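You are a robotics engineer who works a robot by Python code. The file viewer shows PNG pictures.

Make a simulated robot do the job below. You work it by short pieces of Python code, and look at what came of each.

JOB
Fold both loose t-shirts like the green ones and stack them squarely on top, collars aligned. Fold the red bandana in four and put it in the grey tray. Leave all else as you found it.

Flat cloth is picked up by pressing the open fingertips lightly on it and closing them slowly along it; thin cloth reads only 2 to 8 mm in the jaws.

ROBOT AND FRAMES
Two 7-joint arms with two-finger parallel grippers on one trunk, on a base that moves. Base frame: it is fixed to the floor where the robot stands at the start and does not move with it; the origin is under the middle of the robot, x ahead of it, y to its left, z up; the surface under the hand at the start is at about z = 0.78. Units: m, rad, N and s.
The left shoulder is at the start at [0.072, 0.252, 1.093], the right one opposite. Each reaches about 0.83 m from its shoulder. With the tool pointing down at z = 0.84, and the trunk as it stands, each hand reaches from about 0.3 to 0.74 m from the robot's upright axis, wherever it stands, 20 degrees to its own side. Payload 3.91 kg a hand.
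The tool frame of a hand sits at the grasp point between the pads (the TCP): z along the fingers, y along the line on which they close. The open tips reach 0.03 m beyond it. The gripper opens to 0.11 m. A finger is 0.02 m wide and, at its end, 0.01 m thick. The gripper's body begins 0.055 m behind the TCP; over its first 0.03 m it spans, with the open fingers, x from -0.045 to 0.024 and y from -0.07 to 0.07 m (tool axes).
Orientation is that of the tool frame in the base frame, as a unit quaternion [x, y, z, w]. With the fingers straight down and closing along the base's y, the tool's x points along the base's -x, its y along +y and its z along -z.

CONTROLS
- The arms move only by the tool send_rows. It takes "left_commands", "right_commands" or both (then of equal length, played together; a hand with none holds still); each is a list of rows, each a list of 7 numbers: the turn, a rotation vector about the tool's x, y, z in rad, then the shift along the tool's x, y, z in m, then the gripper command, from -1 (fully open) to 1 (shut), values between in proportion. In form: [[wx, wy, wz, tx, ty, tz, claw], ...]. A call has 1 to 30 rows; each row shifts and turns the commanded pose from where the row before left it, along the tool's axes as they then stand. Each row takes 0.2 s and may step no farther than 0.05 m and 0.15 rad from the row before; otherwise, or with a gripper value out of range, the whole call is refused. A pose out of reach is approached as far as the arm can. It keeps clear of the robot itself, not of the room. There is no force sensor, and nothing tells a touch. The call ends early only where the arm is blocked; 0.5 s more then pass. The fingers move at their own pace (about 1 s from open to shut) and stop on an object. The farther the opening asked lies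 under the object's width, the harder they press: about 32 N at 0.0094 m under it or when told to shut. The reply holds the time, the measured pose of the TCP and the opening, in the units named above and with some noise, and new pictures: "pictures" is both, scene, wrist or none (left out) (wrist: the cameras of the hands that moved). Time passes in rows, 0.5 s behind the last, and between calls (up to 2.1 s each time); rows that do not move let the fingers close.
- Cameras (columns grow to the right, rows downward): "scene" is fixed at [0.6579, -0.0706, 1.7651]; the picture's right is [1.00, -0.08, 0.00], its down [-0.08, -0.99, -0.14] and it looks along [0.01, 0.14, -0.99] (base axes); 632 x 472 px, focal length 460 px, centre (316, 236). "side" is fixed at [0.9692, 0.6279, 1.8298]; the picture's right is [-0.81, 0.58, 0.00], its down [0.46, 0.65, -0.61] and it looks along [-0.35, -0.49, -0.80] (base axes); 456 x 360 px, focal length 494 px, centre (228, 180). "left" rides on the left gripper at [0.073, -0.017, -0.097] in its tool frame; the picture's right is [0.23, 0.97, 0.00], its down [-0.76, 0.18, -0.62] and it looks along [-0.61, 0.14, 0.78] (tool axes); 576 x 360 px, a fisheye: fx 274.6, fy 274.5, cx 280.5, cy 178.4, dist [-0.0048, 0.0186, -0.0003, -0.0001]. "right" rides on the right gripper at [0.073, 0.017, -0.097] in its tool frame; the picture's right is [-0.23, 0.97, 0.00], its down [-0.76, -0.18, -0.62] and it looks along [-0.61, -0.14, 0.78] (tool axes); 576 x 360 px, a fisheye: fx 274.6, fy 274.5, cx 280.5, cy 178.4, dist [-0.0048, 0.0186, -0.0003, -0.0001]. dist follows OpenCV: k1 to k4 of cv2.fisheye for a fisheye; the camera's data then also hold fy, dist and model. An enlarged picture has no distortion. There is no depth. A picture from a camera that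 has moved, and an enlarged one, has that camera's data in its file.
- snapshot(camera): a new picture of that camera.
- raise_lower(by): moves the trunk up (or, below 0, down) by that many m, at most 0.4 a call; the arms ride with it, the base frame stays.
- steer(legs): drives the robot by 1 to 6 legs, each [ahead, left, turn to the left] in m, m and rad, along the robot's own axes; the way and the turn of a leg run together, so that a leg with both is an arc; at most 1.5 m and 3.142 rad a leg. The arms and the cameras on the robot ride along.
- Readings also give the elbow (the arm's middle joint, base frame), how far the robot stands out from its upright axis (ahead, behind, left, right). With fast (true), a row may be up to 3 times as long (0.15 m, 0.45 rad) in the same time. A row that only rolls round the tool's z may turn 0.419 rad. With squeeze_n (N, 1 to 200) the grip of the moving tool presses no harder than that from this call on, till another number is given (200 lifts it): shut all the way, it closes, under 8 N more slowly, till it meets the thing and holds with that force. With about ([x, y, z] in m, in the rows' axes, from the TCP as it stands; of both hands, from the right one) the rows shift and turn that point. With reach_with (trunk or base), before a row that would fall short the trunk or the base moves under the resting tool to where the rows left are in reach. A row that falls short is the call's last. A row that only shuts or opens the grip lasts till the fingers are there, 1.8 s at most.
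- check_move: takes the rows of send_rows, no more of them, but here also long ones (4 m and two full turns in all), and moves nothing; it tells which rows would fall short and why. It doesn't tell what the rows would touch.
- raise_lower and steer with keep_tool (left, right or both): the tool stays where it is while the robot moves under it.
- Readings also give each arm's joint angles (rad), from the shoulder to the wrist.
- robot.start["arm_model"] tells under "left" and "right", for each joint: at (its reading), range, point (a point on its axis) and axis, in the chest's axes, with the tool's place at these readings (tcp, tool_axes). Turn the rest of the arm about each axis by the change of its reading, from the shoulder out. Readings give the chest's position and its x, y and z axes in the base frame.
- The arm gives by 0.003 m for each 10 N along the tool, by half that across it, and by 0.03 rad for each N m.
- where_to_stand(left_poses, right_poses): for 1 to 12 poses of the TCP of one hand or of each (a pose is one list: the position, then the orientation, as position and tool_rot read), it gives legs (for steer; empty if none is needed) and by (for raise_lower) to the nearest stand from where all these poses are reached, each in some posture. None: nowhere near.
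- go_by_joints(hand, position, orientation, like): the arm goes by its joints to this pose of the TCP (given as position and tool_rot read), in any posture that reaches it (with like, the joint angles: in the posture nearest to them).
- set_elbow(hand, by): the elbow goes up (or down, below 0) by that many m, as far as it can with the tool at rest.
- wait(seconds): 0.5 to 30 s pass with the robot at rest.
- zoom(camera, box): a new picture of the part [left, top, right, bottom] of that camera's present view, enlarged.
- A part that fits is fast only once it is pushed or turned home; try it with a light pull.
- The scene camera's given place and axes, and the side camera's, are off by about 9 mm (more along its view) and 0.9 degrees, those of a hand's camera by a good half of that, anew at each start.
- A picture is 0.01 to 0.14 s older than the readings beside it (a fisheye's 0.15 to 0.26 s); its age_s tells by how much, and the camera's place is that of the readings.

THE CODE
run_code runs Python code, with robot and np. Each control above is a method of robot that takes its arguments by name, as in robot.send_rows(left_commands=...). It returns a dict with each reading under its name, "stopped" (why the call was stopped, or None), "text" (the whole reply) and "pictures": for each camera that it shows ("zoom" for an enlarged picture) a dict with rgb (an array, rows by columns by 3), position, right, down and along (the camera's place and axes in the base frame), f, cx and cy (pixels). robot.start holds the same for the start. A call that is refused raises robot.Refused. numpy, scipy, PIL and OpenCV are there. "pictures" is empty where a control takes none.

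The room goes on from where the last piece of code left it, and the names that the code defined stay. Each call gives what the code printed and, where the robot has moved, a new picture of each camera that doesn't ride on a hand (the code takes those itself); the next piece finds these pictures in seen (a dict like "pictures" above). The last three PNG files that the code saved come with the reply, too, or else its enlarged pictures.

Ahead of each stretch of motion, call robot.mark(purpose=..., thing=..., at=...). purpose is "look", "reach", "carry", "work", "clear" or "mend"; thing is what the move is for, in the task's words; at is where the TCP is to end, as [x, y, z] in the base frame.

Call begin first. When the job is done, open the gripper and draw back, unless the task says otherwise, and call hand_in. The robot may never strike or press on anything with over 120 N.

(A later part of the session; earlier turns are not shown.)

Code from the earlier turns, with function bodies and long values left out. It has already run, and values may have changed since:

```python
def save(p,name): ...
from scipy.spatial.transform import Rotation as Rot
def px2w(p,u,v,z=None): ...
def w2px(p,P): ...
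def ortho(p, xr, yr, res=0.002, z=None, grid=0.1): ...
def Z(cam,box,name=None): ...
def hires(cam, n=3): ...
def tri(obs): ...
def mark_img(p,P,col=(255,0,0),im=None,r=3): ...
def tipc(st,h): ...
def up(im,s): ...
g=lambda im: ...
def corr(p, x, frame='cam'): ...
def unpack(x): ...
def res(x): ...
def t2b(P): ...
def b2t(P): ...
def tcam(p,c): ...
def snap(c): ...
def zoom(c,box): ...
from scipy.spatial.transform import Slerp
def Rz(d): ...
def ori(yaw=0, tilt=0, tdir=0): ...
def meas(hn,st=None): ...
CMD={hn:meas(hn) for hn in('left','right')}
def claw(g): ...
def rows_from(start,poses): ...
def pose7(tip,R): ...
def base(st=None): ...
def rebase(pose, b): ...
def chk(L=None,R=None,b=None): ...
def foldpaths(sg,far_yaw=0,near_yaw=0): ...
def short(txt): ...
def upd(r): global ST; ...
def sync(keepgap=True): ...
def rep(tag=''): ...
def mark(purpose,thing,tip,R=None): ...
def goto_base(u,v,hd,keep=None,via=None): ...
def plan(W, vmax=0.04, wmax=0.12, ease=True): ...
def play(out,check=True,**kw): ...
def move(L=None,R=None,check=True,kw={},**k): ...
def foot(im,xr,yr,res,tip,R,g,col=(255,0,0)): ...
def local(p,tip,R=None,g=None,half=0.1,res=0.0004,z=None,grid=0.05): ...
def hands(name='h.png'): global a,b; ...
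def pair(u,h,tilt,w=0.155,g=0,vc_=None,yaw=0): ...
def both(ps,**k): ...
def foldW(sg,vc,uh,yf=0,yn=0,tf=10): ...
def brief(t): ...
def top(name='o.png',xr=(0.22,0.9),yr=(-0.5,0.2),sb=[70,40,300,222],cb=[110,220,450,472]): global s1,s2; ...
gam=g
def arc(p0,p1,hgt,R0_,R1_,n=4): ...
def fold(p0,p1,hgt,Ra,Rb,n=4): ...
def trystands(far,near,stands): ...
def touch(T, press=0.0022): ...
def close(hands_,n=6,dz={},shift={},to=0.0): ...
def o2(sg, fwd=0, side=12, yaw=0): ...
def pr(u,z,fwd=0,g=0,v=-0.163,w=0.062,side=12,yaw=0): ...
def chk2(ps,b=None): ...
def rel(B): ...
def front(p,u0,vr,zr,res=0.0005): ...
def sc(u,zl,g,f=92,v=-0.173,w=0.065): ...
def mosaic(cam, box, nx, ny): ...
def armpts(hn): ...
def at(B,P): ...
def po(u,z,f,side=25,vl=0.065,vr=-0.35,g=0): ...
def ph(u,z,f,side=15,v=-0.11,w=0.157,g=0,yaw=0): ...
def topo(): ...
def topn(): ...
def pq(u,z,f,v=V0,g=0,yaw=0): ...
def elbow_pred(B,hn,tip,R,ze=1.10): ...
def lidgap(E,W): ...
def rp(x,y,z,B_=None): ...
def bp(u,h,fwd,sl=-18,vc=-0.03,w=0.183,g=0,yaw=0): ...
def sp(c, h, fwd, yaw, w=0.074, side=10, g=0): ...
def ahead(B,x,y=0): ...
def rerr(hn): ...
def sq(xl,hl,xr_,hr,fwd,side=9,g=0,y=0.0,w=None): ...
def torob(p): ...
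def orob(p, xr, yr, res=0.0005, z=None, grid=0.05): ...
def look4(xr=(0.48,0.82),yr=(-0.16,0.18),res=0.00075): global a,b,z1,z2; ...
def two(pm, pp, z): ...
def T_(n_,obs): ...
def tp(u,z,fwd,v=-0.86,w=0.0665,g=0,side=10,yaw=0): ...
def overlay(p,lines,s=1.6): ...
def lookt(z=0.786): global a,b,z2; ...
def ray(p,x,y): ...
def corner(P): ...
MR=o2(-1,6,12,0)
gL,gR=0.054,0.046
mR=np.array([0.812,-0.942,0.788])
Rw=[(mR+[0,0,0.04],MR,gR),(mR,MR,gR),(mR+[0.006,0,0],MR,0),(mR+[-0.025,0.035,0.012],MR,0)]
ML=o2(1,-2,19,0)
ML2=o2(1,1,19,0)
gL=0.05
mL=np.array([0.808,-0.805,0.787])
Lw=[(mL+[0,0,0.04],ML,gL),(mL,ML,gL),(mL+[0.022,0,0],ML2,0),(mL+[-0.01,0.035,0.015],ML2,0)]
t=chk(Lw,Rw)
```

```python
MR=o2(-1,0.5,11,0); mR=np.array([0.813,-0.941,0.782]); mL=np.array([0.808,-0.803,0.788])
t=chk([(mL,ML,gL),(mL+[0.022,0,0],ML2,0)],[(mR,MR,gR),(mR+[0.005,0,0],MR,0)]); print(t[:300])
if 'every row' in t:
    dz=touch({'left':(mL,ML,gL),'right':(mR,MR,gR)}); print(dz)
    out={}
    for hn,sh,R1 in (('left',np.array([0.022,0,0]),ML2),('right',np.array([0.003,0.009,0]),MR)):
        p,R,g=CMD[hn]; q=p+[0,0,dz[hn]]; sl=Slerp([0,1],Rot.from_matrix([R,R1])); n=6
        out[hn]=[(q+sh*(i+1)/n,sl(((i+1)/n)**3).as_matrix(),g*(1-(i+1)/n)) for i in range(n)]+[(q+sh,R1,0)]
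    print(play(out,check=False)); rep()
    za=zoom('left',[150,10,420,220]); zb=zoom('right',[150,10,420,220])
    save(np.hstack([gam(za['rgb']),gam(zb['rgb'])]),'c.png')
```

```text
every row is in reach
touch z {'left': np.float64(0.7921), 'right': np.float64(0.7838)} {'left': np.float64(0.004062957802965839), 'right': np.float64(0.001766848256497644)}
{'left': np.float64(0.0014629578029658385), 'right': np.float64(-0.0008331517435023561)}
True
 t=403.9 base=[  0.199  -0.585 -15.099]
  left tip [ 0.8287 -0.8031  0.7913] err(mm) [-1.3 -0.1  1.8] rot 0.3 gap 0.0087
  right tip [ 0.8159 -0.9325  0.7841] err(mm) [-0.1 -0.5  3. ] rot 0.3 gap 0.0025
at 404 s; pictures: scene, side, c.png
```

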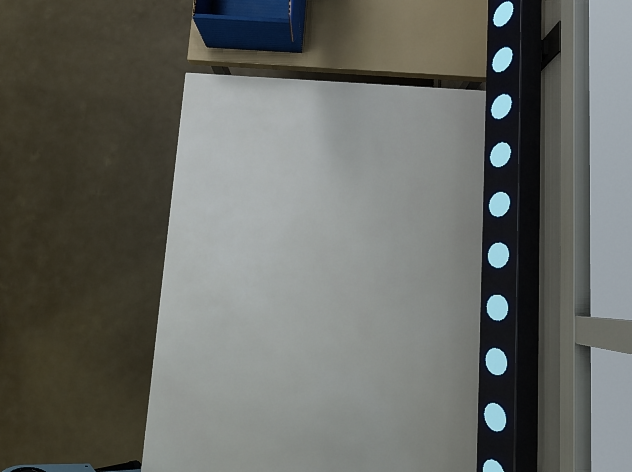

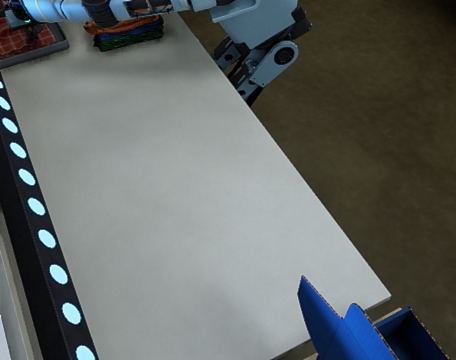

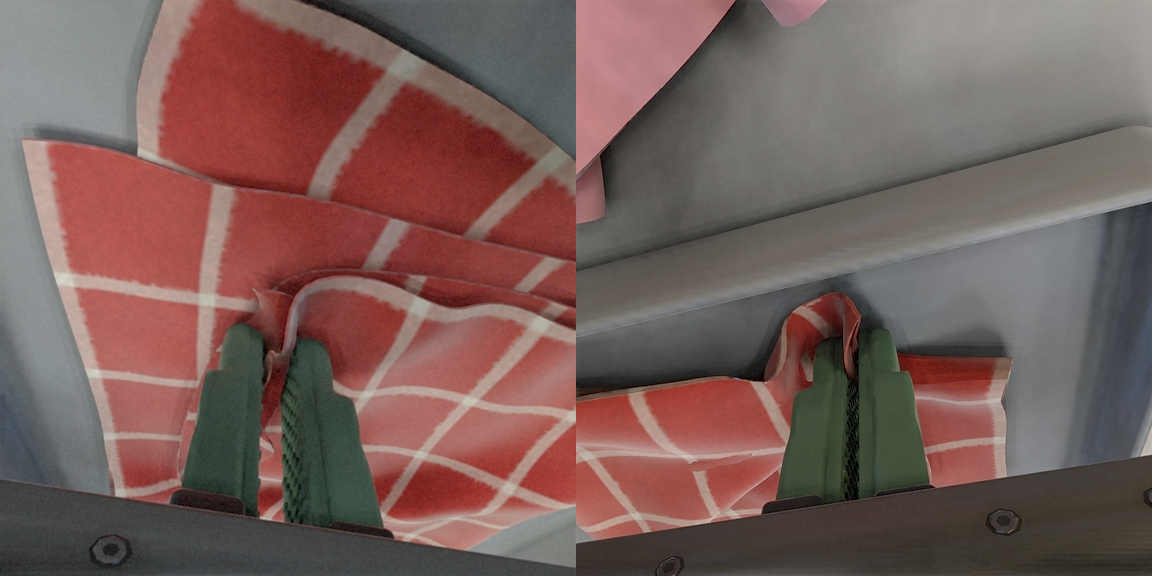

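```python
ML3=o2(1,8,17,0); MR3=o2(-1,8,11,0)
l0,r0=CMD['left'][0].copy(),CMD['right'][0].copy()
Lw=[(l0+[-0.004,0.003,0.016],ML2,0),(np.array([0.797,-0.768,0.809]),ML3,0)]
Rw=[(r0+[-0.003,0.003,0.016],MR,0),(np.array([0.795,-0.902,0.802]),MR3,0)]
mark('mend','red bandana',Lw[-1][0],ML3)
print(move(Lw,Rw,vmax=0.012)); rep()
lookt()
za=zoom('left',[100,0,440,230]); zb=zoom('right',[140,0,480,230])
save(np.hstack([gam(up(za['rgb'],1.3)),gam(up(zb['rgb'],1.3))]),'h.png')
```

```text
True
 t=406.0 base=[  0.199  -0.585 -15.099]
  left tip [ 0.7963 -0.7676  0.8088] err(mm) [-0.7  0.4 -0.2] rot 0.4 gap 0.0087
  right tip [ 0.7956 -0.9013  0.8018] err(mm) [ 0.6  0.7 -0.2] rot 0.3 gap 0.0024
at 406 s; pictures: scene, side, a.png, b.png, h.png
```

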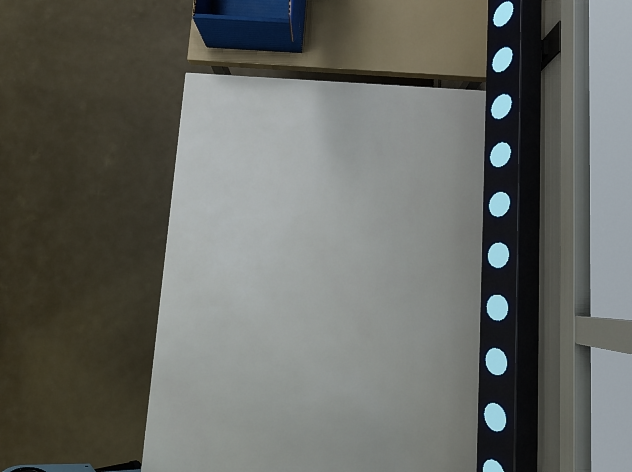

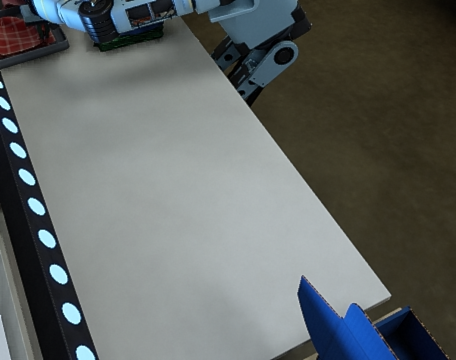

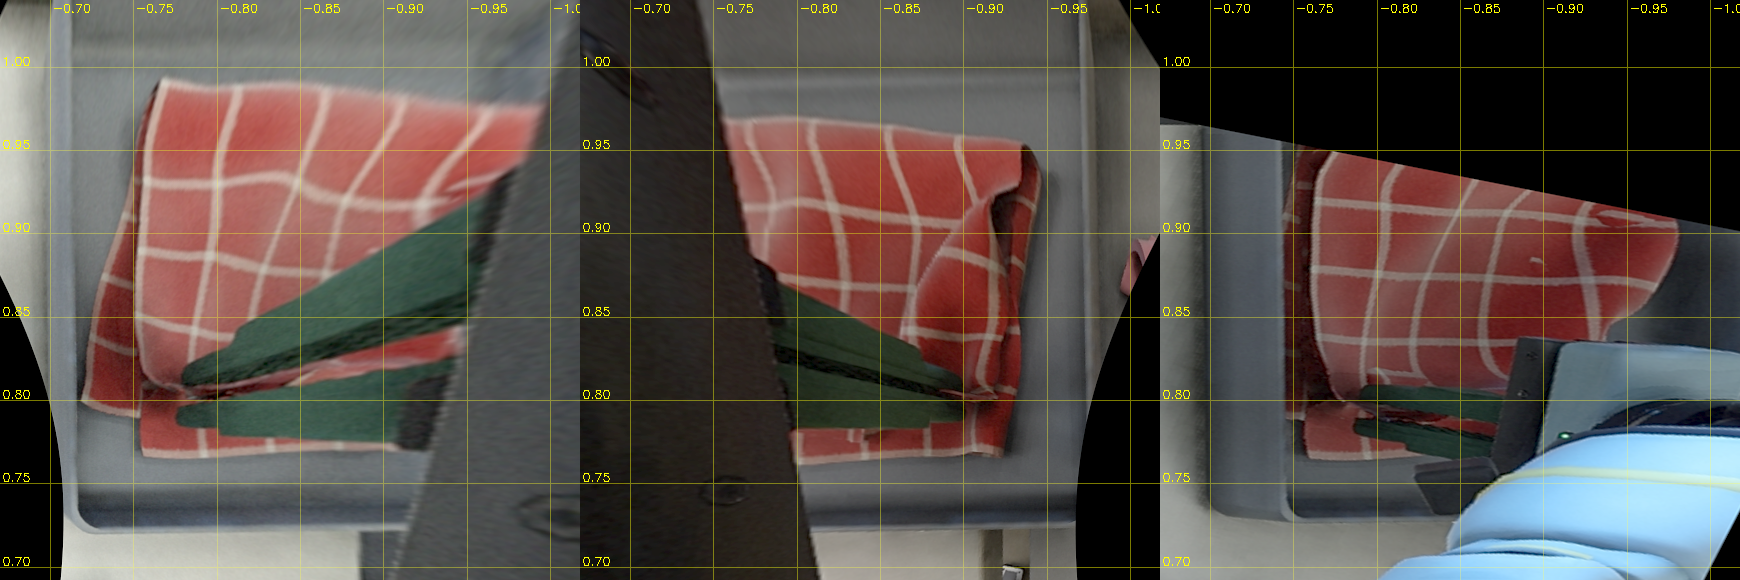

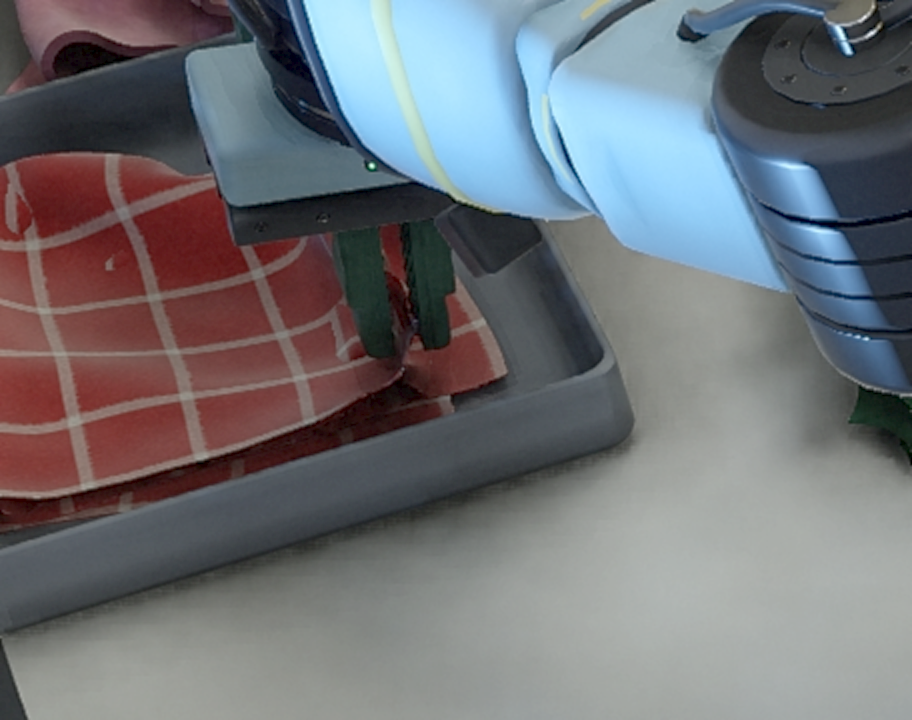

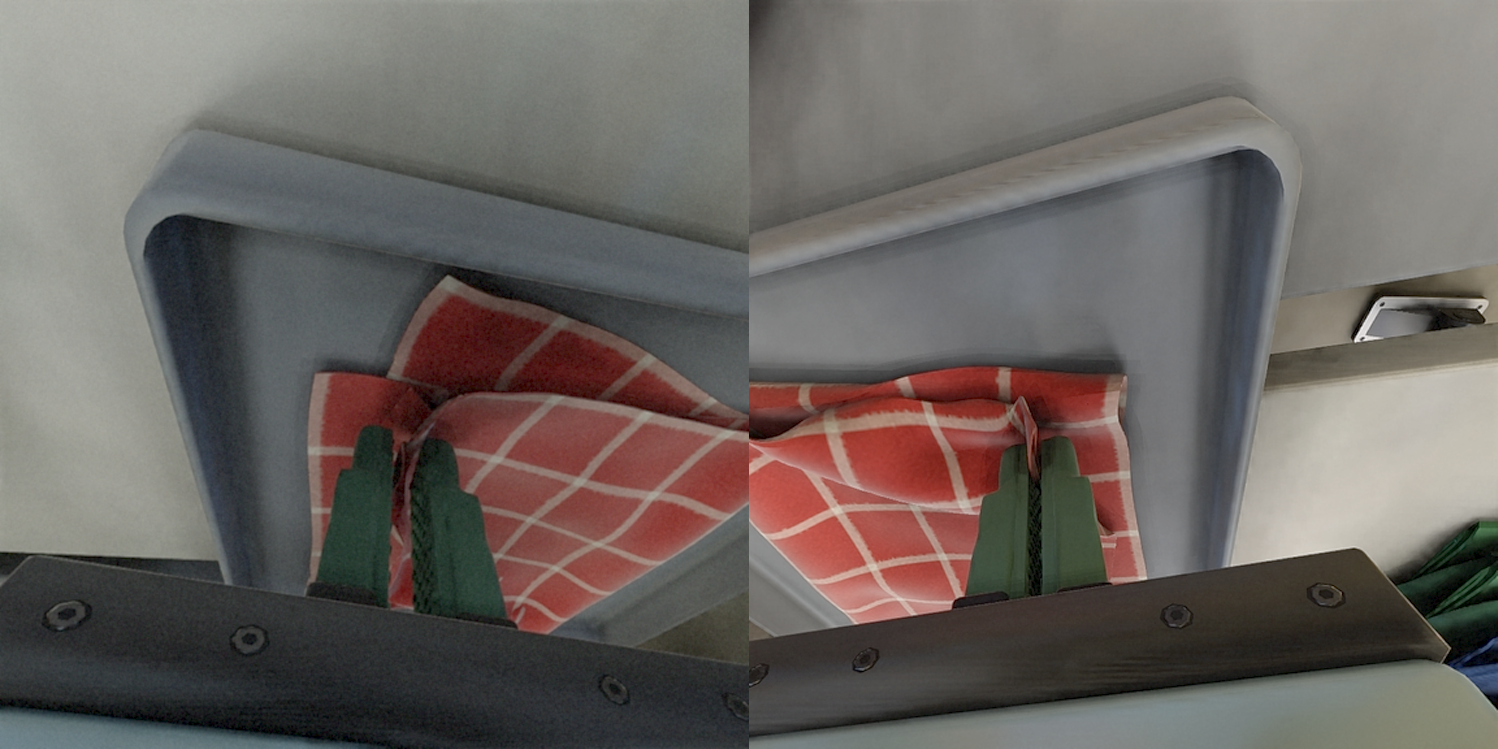

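```python
ML4=o2(1,5,17,0); MR4=o2(-1,5,11,0)
a0=(np.array([0.800,-0.769,0.803]),ML4,0); b0=(np.array([0.806,-0.908,0.796]),MR4,0)
print(move([a0],[b0],vmax=0.008))
mark('clear','red bandana',[0.785,-0.769,0.87],ML4)
print(move([(a0[0]+[-0.012,0,0.002],ML4,0.04)],[(b0[0]+[-0.014,0,0.002],MR4,0.04)],vmax=0.004))
print(move([(np.array([0.788,-0.775,0.875]),o2(1,12,12,0),0.04)],[(np.array([0.792,-0.912,0.87]),o2(-1,12,11,0),0.04)],vmax=0.025)); rep()
lookt()
za=zoom('left',[60,0,400,230]); zb=zoom('right',[180,0,520,230])
save(np.hstack([gam(up(za['rgb'],1.5)),gam(up(zb['rgb'],1.5))]),'h.png')
```

```text
True
True
True
 t=409.4 base=[  0.199  -0.585 -15.099]
  left tip [ 0.7877 -0.7745  0.8745] err(mm) [-0.3  0.5 -0.5] rot 0.4 gap 0.0399
  right tip [ 0.7924 -0.912   0.8704] err(mm) [0.4 0.  0.4] rot 0.1 gap 0.0405
at 409 s; pictures: scene, side, a.png, b.png, h.png
```

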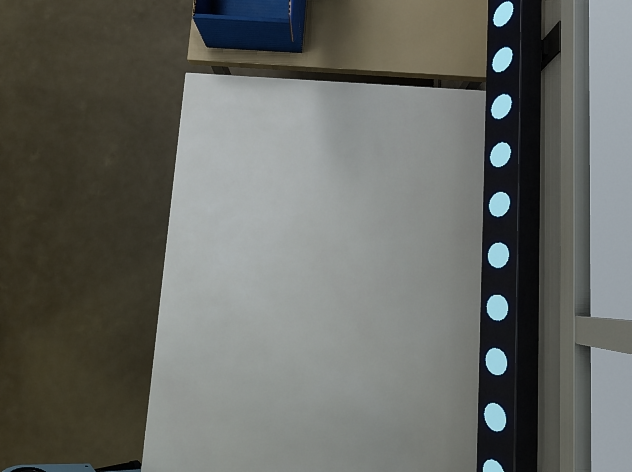

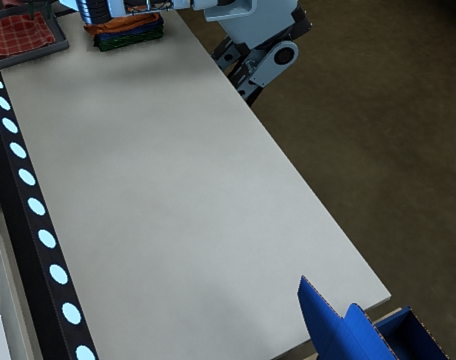

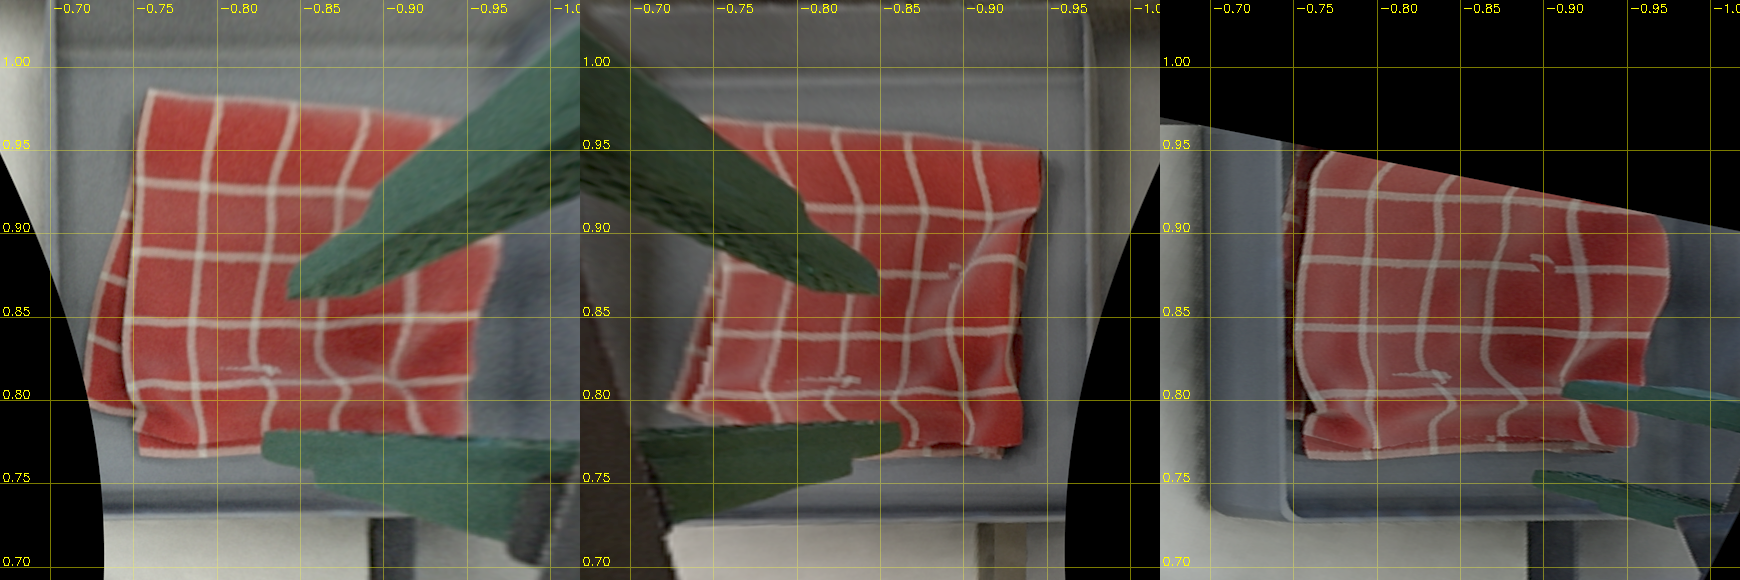

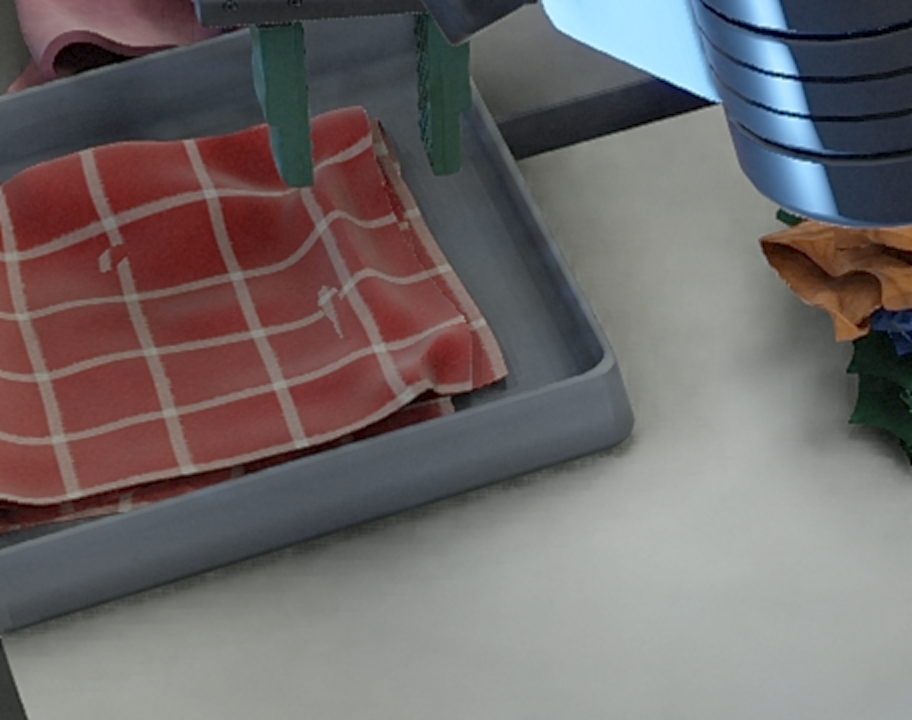

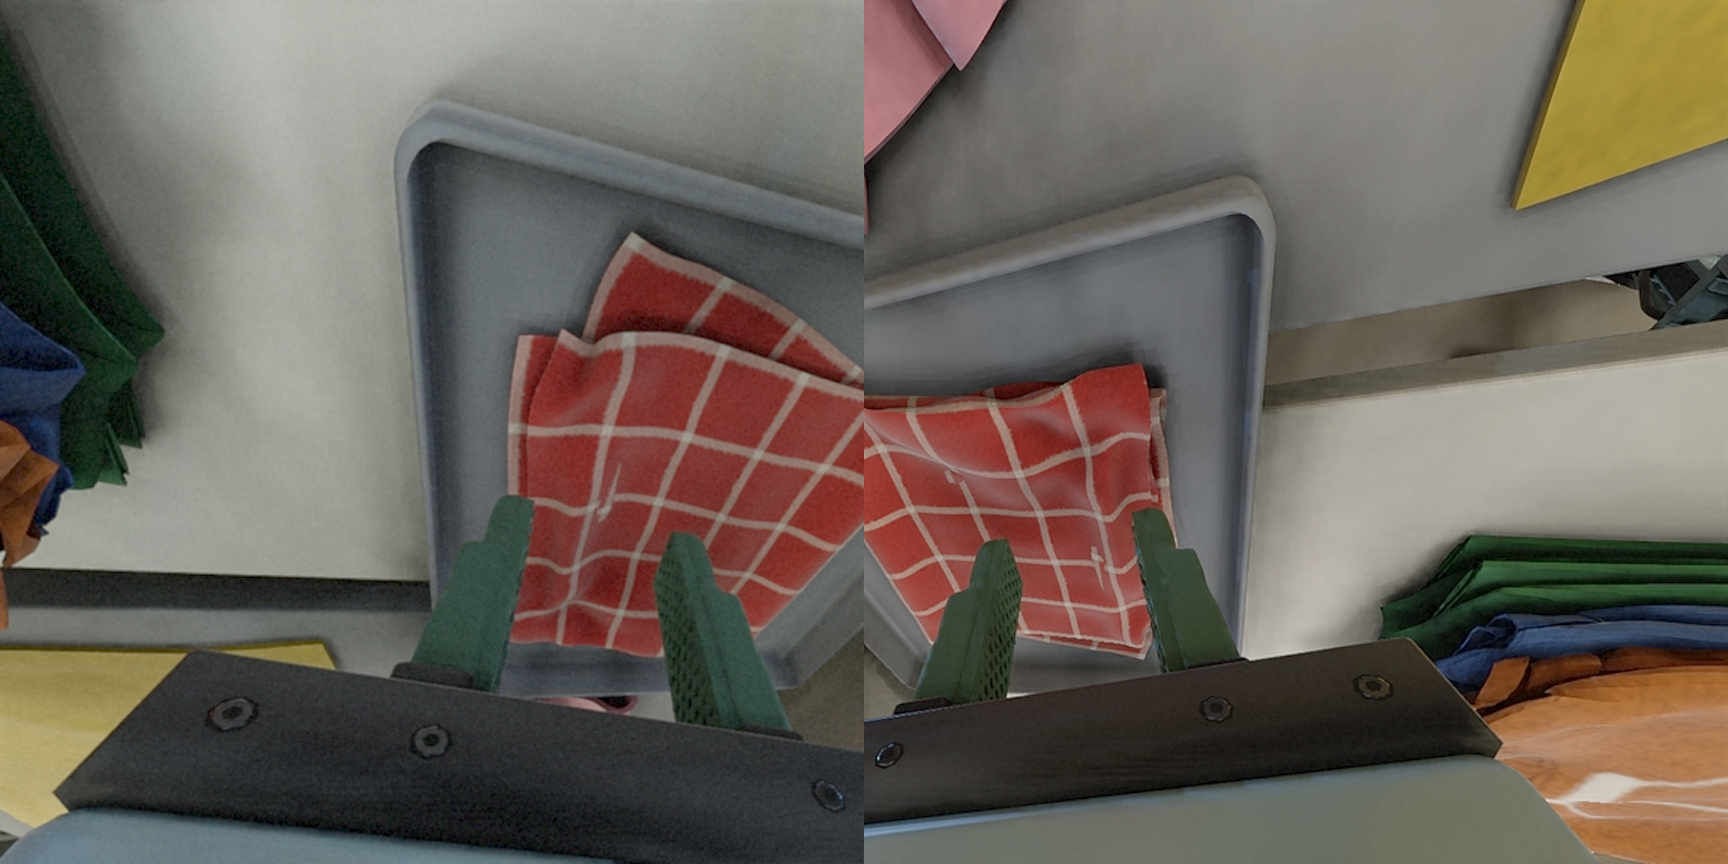

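```python
C={'A_free':(633,232,0.784),'B_free':(519,335,0.784),'held':(561,329,0.789)}
Q={k:px2w(za,x/1.5,y/1.5,z) for k,(x,y,z) in C.items()}
for k,q in Q.items(): print(k,q.round(3))
P_=np.array(list(Q.values())+[Q['held']]); print(np.linalg.norm(P_[:,None]-P_[None],axis=2).max().round(3), np.linalg.norm(P_-P_.mean(0),axis=1).round(3))
Lw=[(np.array([0.765,-0.71,0.97]),o2(1,10,12,-5),0.07),(np.array([0.70,-0.55,1.04]),o2(1,10,15,-12),0.11)]
Rw=[(np.array([0.765,-0.91,0.97]),o2(-1,10,12,-5),0.07),(np.array([0.67,-0.93,1.05]),o2(-1,10,15,-12),0.11)]
t=chk(Lw,Rw); print(t[:300])
if 'every row' in t:
    mark('clear','red bandana',Lw[-1][0],Lw[-1][1])
    print(move(Lw,Rw,vmax=0.04)); rep()
a,b=snap('left'),snap('right')
save(np.hstack([gam(up(a['rgb'],1.6)),gam(up(b['rgb'],1.6))]),'h.png')
z2=zoom('side',[0,0,180,80]); save(gam(up(z2['rgb'],3)),'b.png')
```

```text
A_free [ 0.801 -0.717  0.784]
B_free [ 0.768 -0.755  0.784]
held [ 0.782 -0.749  0.789]
0.051 [0.031 0.02  0.007 0.007]
every row is in reach
True
 t=411.6 base=[  0.199  -0.585 -15.099]
  left tip [ 0.6996 -0.5492  1.04  ] err(mm) [-0.4  0.8 -0. ] rot 0.4 gap 0.1100
  right tip [ 0.6705 -0.9296  1.0505] err(mm) [0.5 0.4 0.5] rot 0.1 gap 0.1098
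at 412 s; pictures: scene, side, h.png, b.png
```

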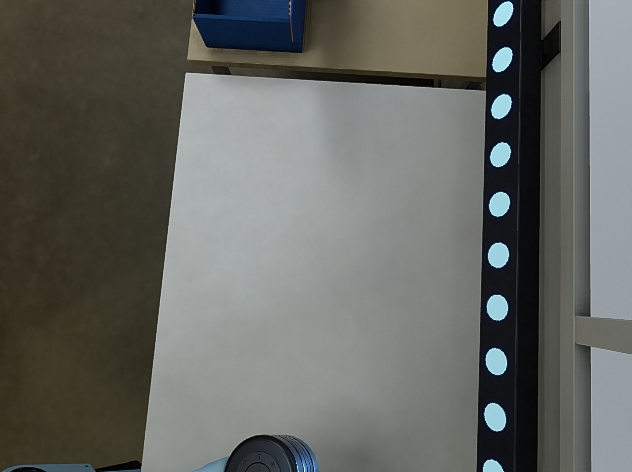

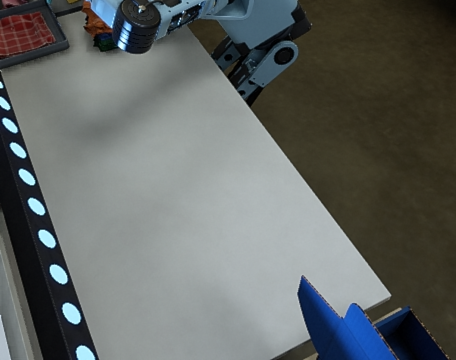

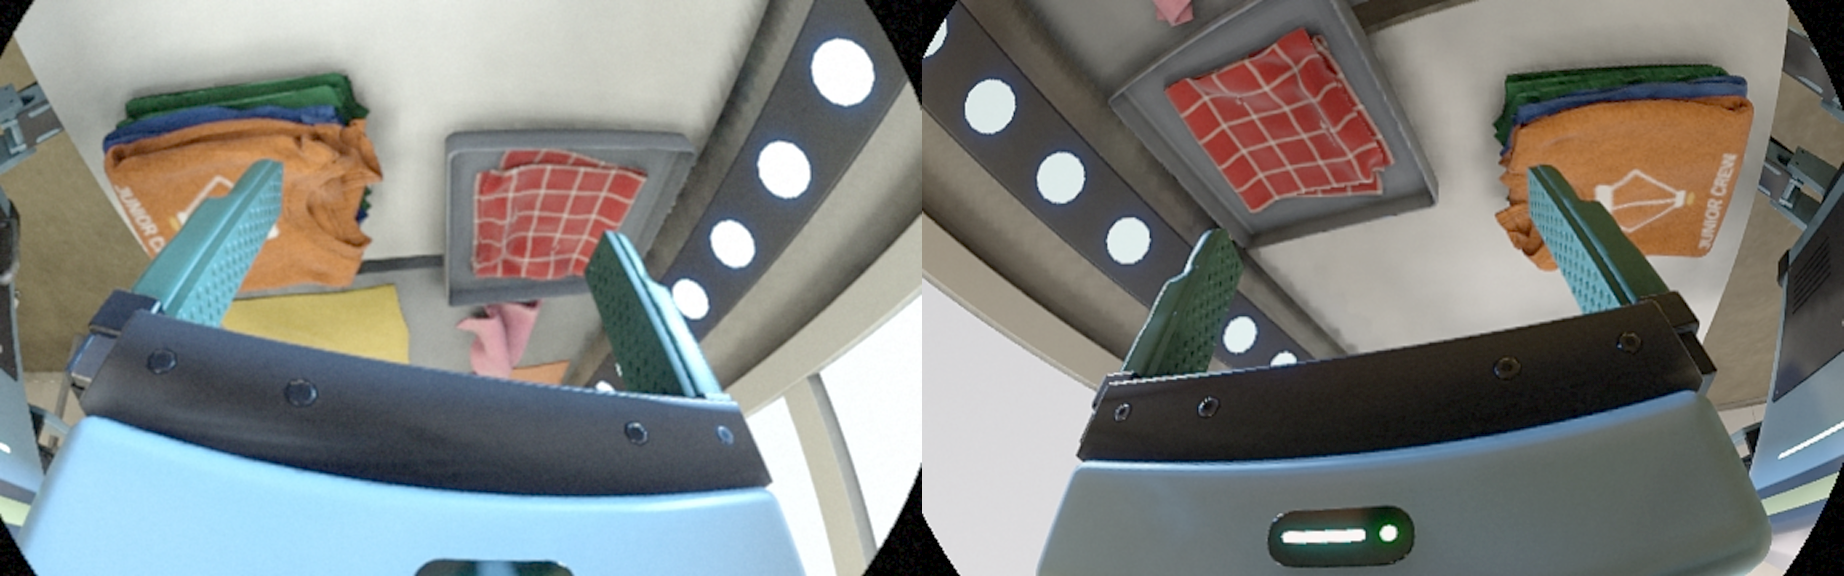

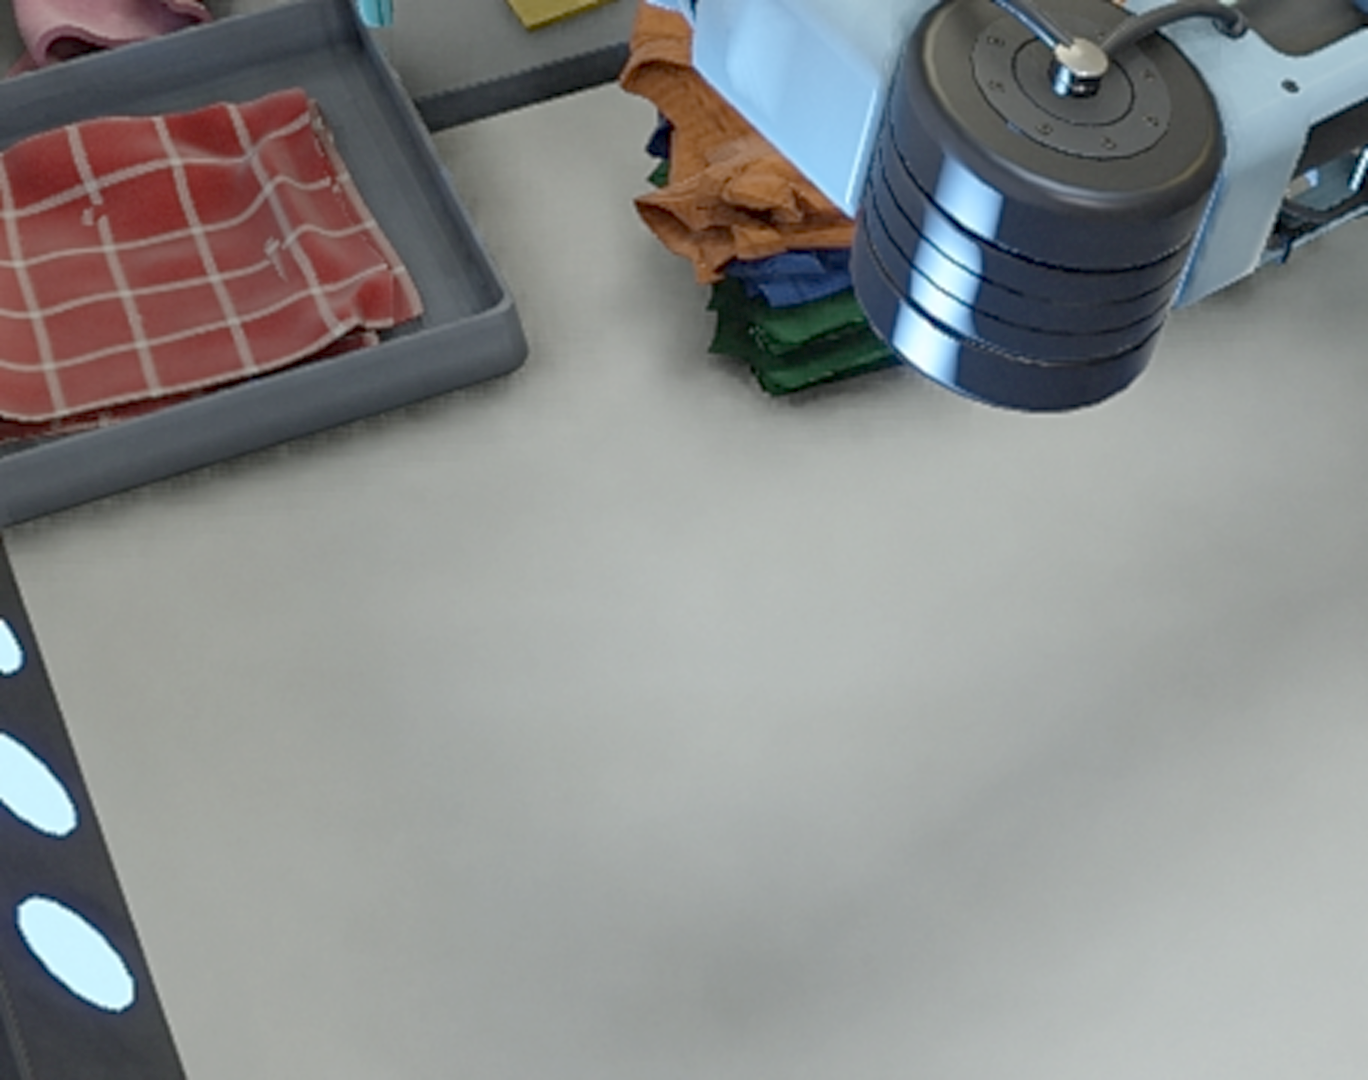

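```python
def twot(pm,pp,z):
    pm,pp=np.array(pm),np.array(pp); d=pp-pm; c=(pm+pp)/2
    return (np.array([c[0],c[1],z]),ori(-np.degrees(np.arctan2(d[0],d[1]))),float(np.linalg.norm(d)-0.01))
pin=(0.813,-0.726); m0=np.array([0.778,-0.789]); m1=np.array([0.786,-0.757])
T0=twot(m0,pin,0.7845); T1=twot(m1,pin,0.7845)
via=(np.array([0.775,-0.70,0.93]),T0[1],0.075)
t=chk([via,(T0[0]+[0,0,0.05],T0[1],T0[2]),T0,T1],None); print(t[:300],T0[2],T1[2])
if 'every row' in t:
    mark('mend','red bandana',T0[0],T0[1])
    print(move([via,(T0[0]+[0,0,0.048],T0[1],T0[2])],None)); rep()
    a=snap('left')
    save(np.hstack([gam(local(a,T0[0],T0[1],T0[2],half=0.07,res=0.00025,z=0.784))[:556],gam(zoom('left',[150,20,420,230])['rgb'])[:556]]),'a.png')
```

```text
every row is in reach 0.06206941098690901 0.03110960958218889
True
 t=415.4 base=[  0.199  -0.585 -15.099]
  left tip [ 0.7947 -0.7576  0.8319] err(mm) [-0.8 -0.1 -0.6] rot 0.4 gap 0.0624
  right tip [ 0.6709 -0.9297  1.0503] err(mm) [0.9 0.3 0.3] rot 0.1 gap 0.1098
at 415 s; pictures: scene, side, a.png
```

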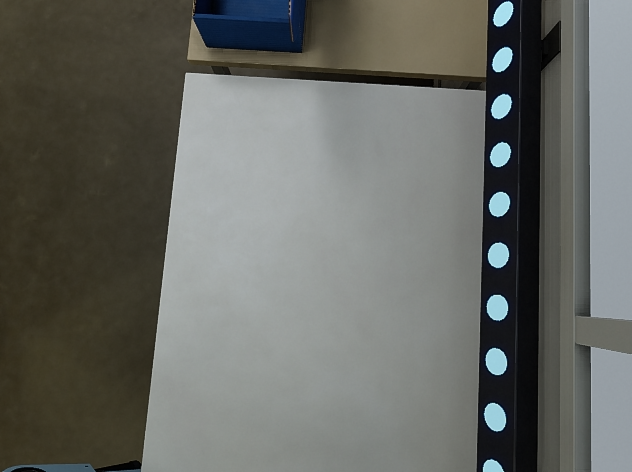

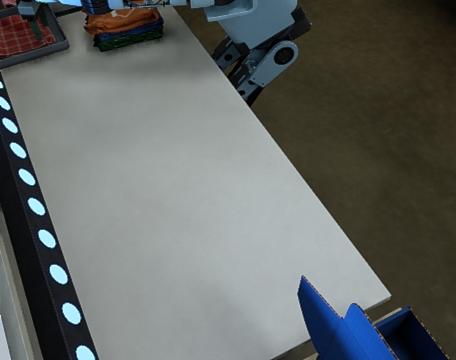

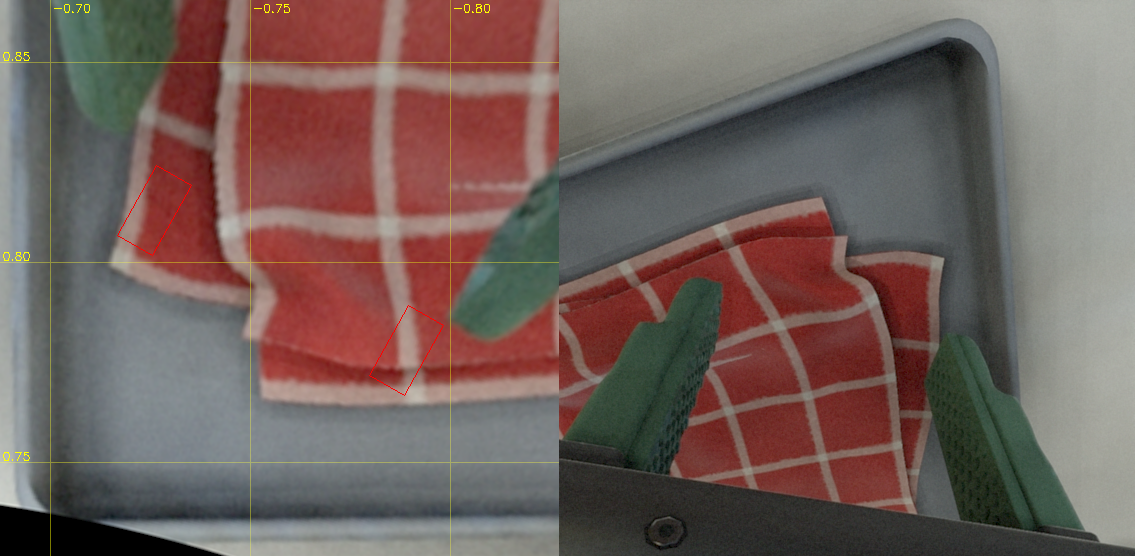

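```python
pin=(0.812,-0.724); m0=np.array([0.7725,-0.788]); m1=np.array([0.781,-0.757])
T0=twot(m0,pin,0.7838)
mark('mend','red bandana',T0[0],T0[1])
print(move([T0],None,vmax=0.015)); rep()
print(play({'left':[twot(m0+(m1-m0)*k/4,pin,0.7838) for k in range(1,5)]},check=False)); rep()
T1=twot(m1,pin,0.87)
mark('clear','red bandana',T1[0],T1[1])
print(move([T1],None,vmax=0.025)); rep()
a,b=snap('left'),snap('right'); zb=zoom('right',[90,0,330,170]); z2=zoom('side',[0,0,100,79]); za=zoom('left',[150,20,420,230])
save(np.hstack([gam(ortho(p,(0.69,1.04),(-1.02,-0.67),0.0006,z=0.786,grid=0.05))[:580,:580] for p in (a,zb,z2)]),'a.png')
save(np.hstack([gam(up(za['rgb'],1.4)),gam(up(zb['rgb'],1.4))]),'h.png')
```

```text
True
 t=417.0 base=[  0.199  -0.585 -15.099]
  left tip [ 0.7918 -0.7573  0.7882] err(mm) [-0.4 -1.3  4.4] rot 0.6 gap 0.0647
  right tip [ 0.67   -0.929   1.0505] err(mm) [0.  1.  0.5] rot 0.2 gap 0.1098
True
 t=418.2 base=[  0.199  -0.585 -15.099]
  left tip [ 0.7957 -0.7434  0.7885] err(mm) [-0.8 -2.9  4.7] rot 0.8 gap 0.0335
  right tip [ 0.6704 -0.9297  1.0506] err(mm) [0.4 0.3 0.6] rot 0.1 gap 0.1098
True
 t=419.5 base=[  0.199  -0.585 -15.099]
  left tip [ 0.7965 -0.74    0.8705] err(mm) [-0.   0.5  0.5] rot 0.3 gap 0.0352
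  right tip [ 0.6707 -0.9292  1.0505] err(mm) [0.7 0.8 0.5] rot 0.1 gap 0.1098
at 419 s; pictures: scene, side, a.png, h.png
```

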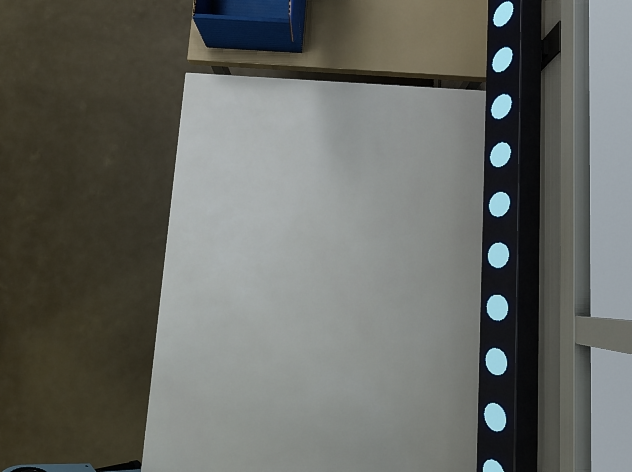

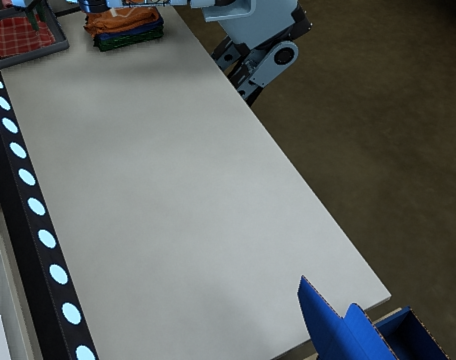

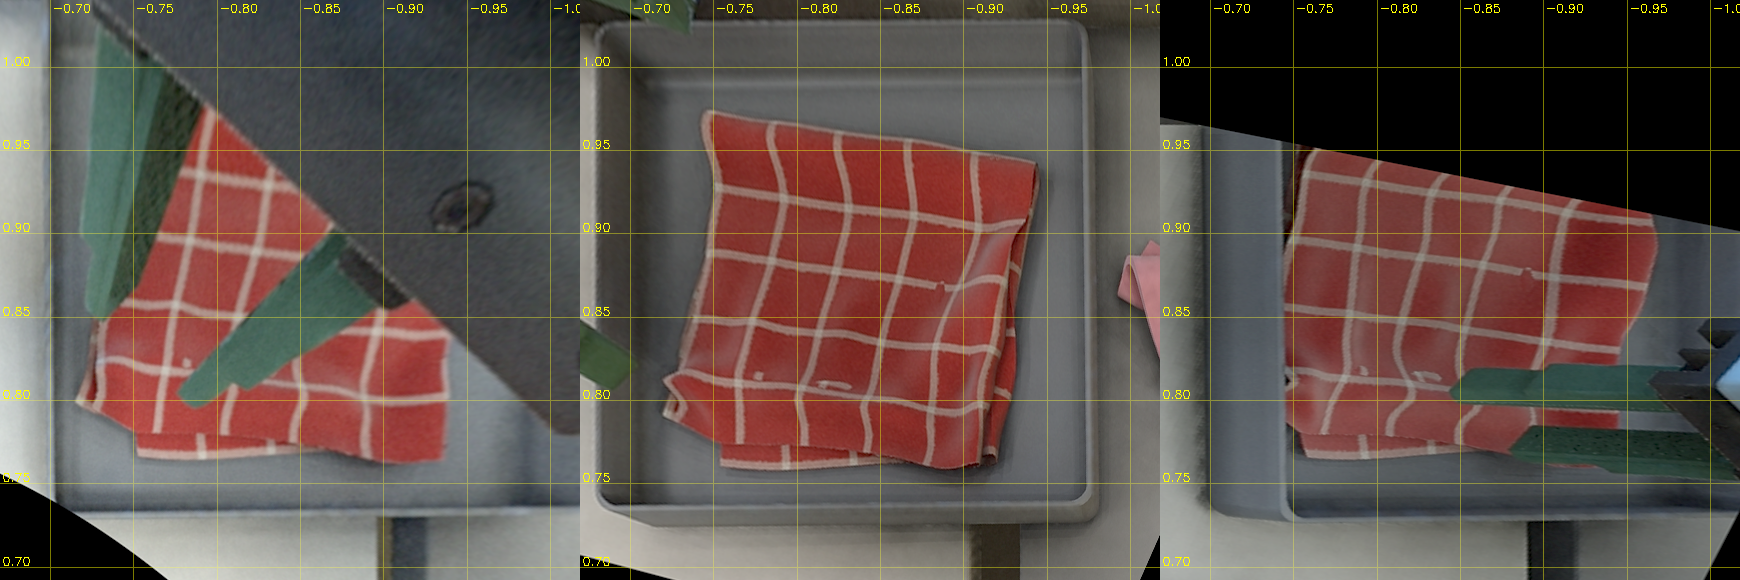

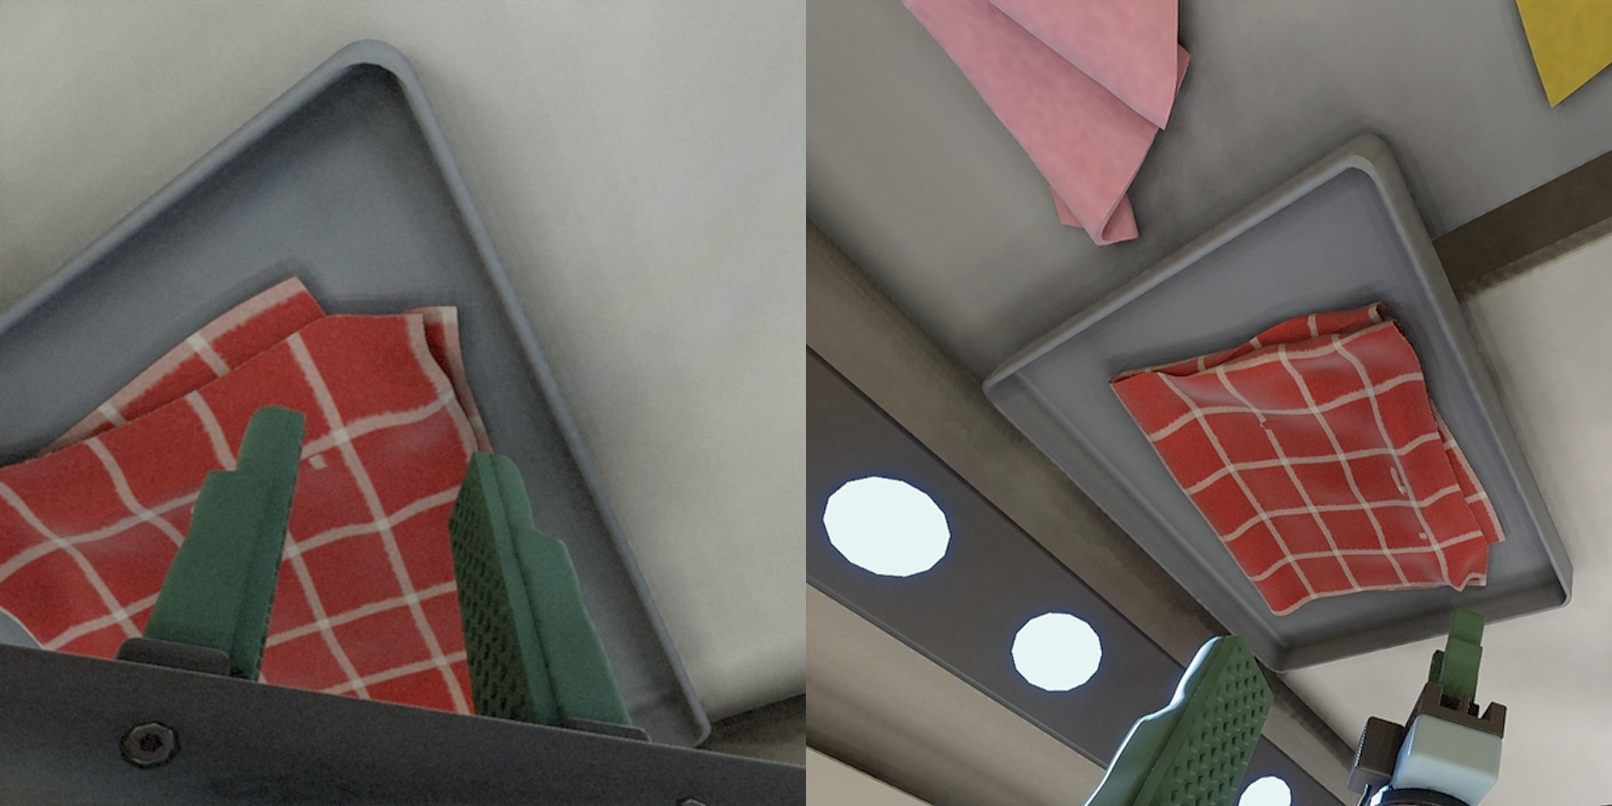

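```python
for k,(x,y,z) in {'B_free':(297,278,0.784),'A_free':(457,307,0.784),'held':(422,313,0.788),'top edge':(290,335,0.787)}.items(): print(k,px2w(za,x/1.4,y/1.4,z).round(3))
pin=(0.808,-0.725); m0=np.array([0.7685,-0.777]); m1=np.array([0.774,-0.748])
T0=twot(m0,pin,0.7838)
mark('mend','red bandana',T0[0],T0[1])
print(move([(T0[0]+[0,0,0.04],T0[1],T0[2])],None,vmax=0.025))
a=snap('left')
save(np.hstack([gam(local(a,T0[0],T0[1],T0[2],half=0.07,res=0.00025,z=0.784))[:556],gam(zoom('left',[150,20,420,230])['rgb'])[:556]]),'a.png')
```

```text
B_free [ 0.768 -0.753  0.784]
A_free [ 0.8   -0.714  0.784]
held [ 0.795 -0.724  0.788]
top edge [ 0.781 -0.764  0.787]
True
at 420 s; pictures: scene, side, a.png
```

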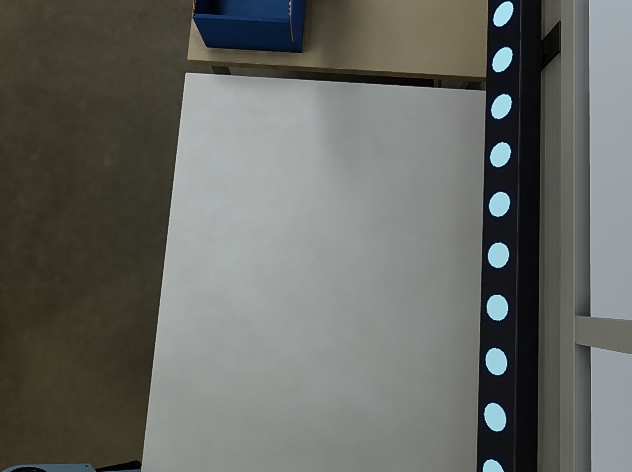

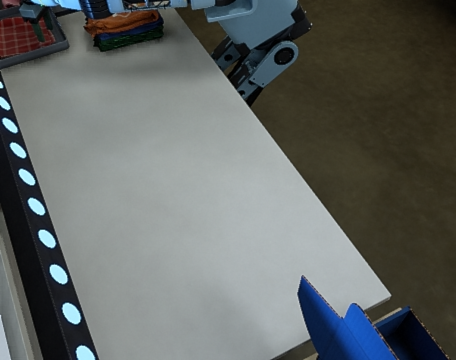

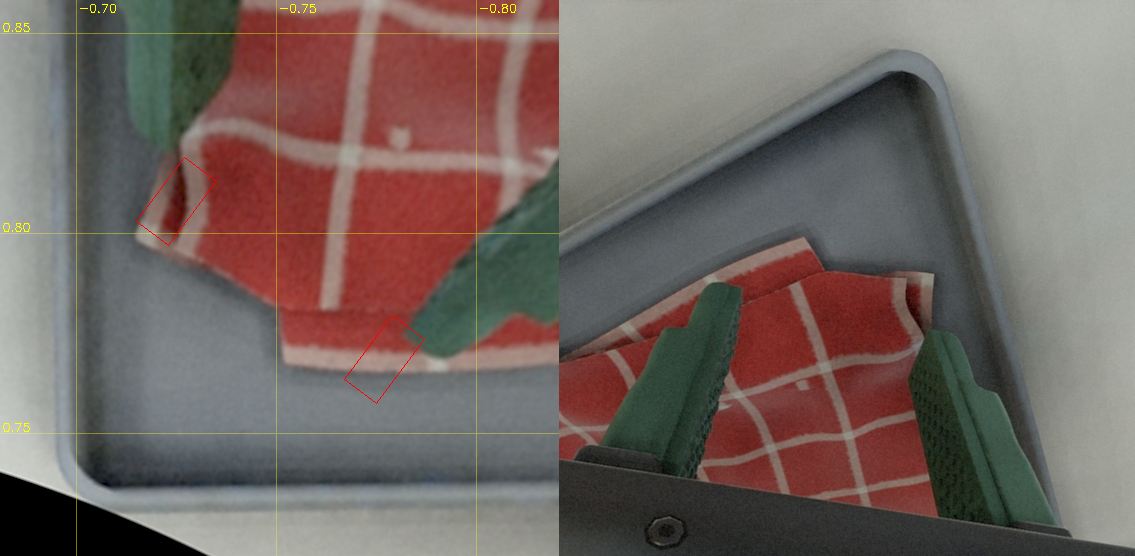

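```python
def twol(pm,pp,z):
    p,R,g=twot(pm,pp,z); d=np.array(pp)-np.array(pm); al=np.degrees(np.arctan2(d[0],d[1]))
    return (p,ori(-al,0.7,90-al),g)
pin=(0.808,-0.7265); m0=np.array([0.769,-0.776]); m1=np.array([0.7745,-0.747])
print(move([twol(m0,pin,0.784)],None,vmax=0.015)); rep()
print(play({'left':[twol(m0+(m1-m0)*k/4,pin,0.784) for k in range(1,5)]},check=False)); rep()
T1=twol(m1,pin,0.87)
mark('clear','red bandana',T1[0],T1[1])
print(move([T1],None,vmax=0.025)); rep()
a,b=snap('left'),snap('right'); zb=zoom('right',[90,0,330,170]); z2=zoom('side',[0,0,100,79]); za=zoom('left',[150,20,420,230])
save(np.hstack([gam(ortho(p,(0.69,1.04),(-1.02,-0.67),0.0006,z=0.786,grid=0.05))[:580,:580] for p in (a,zb,z2)]),'a.png')
save(np.hstack([gam(up(za['rgb'],1.4)),gam(up(zb['rgb'],1.4))]),'h.png')
```

```text
True
 t=421.3 base=[  0.199  -0.585 -15.099]
  left tip [ 0.7883 -0.7514  0.7884] err(mm) [-0.2 -0.2  4.4] rot 0.2 gap 0.0533
  right tip [ 0.6703 -0.9289  1.0506] err(mm) [0.3 1.1 0.6] rot 0.1 gap 0.1098
True
 t=422.5 base=[  0.199  -0.585 -15.099]
  left tip [ 0.7905 -0.7396  0.7885] err(mm) [-0.7 -2.9  4.5] rot 0.8 gap 0.0289
  right tip [ 0.6703 -0.9293  1.0506] err(mm) [0.3 0.7 0.6] rot 0.1 gap 0.1098
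True
 t=423.9 base=[  0.199  -0.585 -15.099]
  left tip [ 0.7911 -0.7363  0.87  ] err(mm) [-0.1  0.4  0. ] rot 0.5 gap 0.0289
  right tip [ 0.6707 -0.9294  1.0503] err(mm) [0.7 0.6 0.3] rot 0.1 gap 0.1098
at 424 s; pictures: scene, side, a.png, h.png
```

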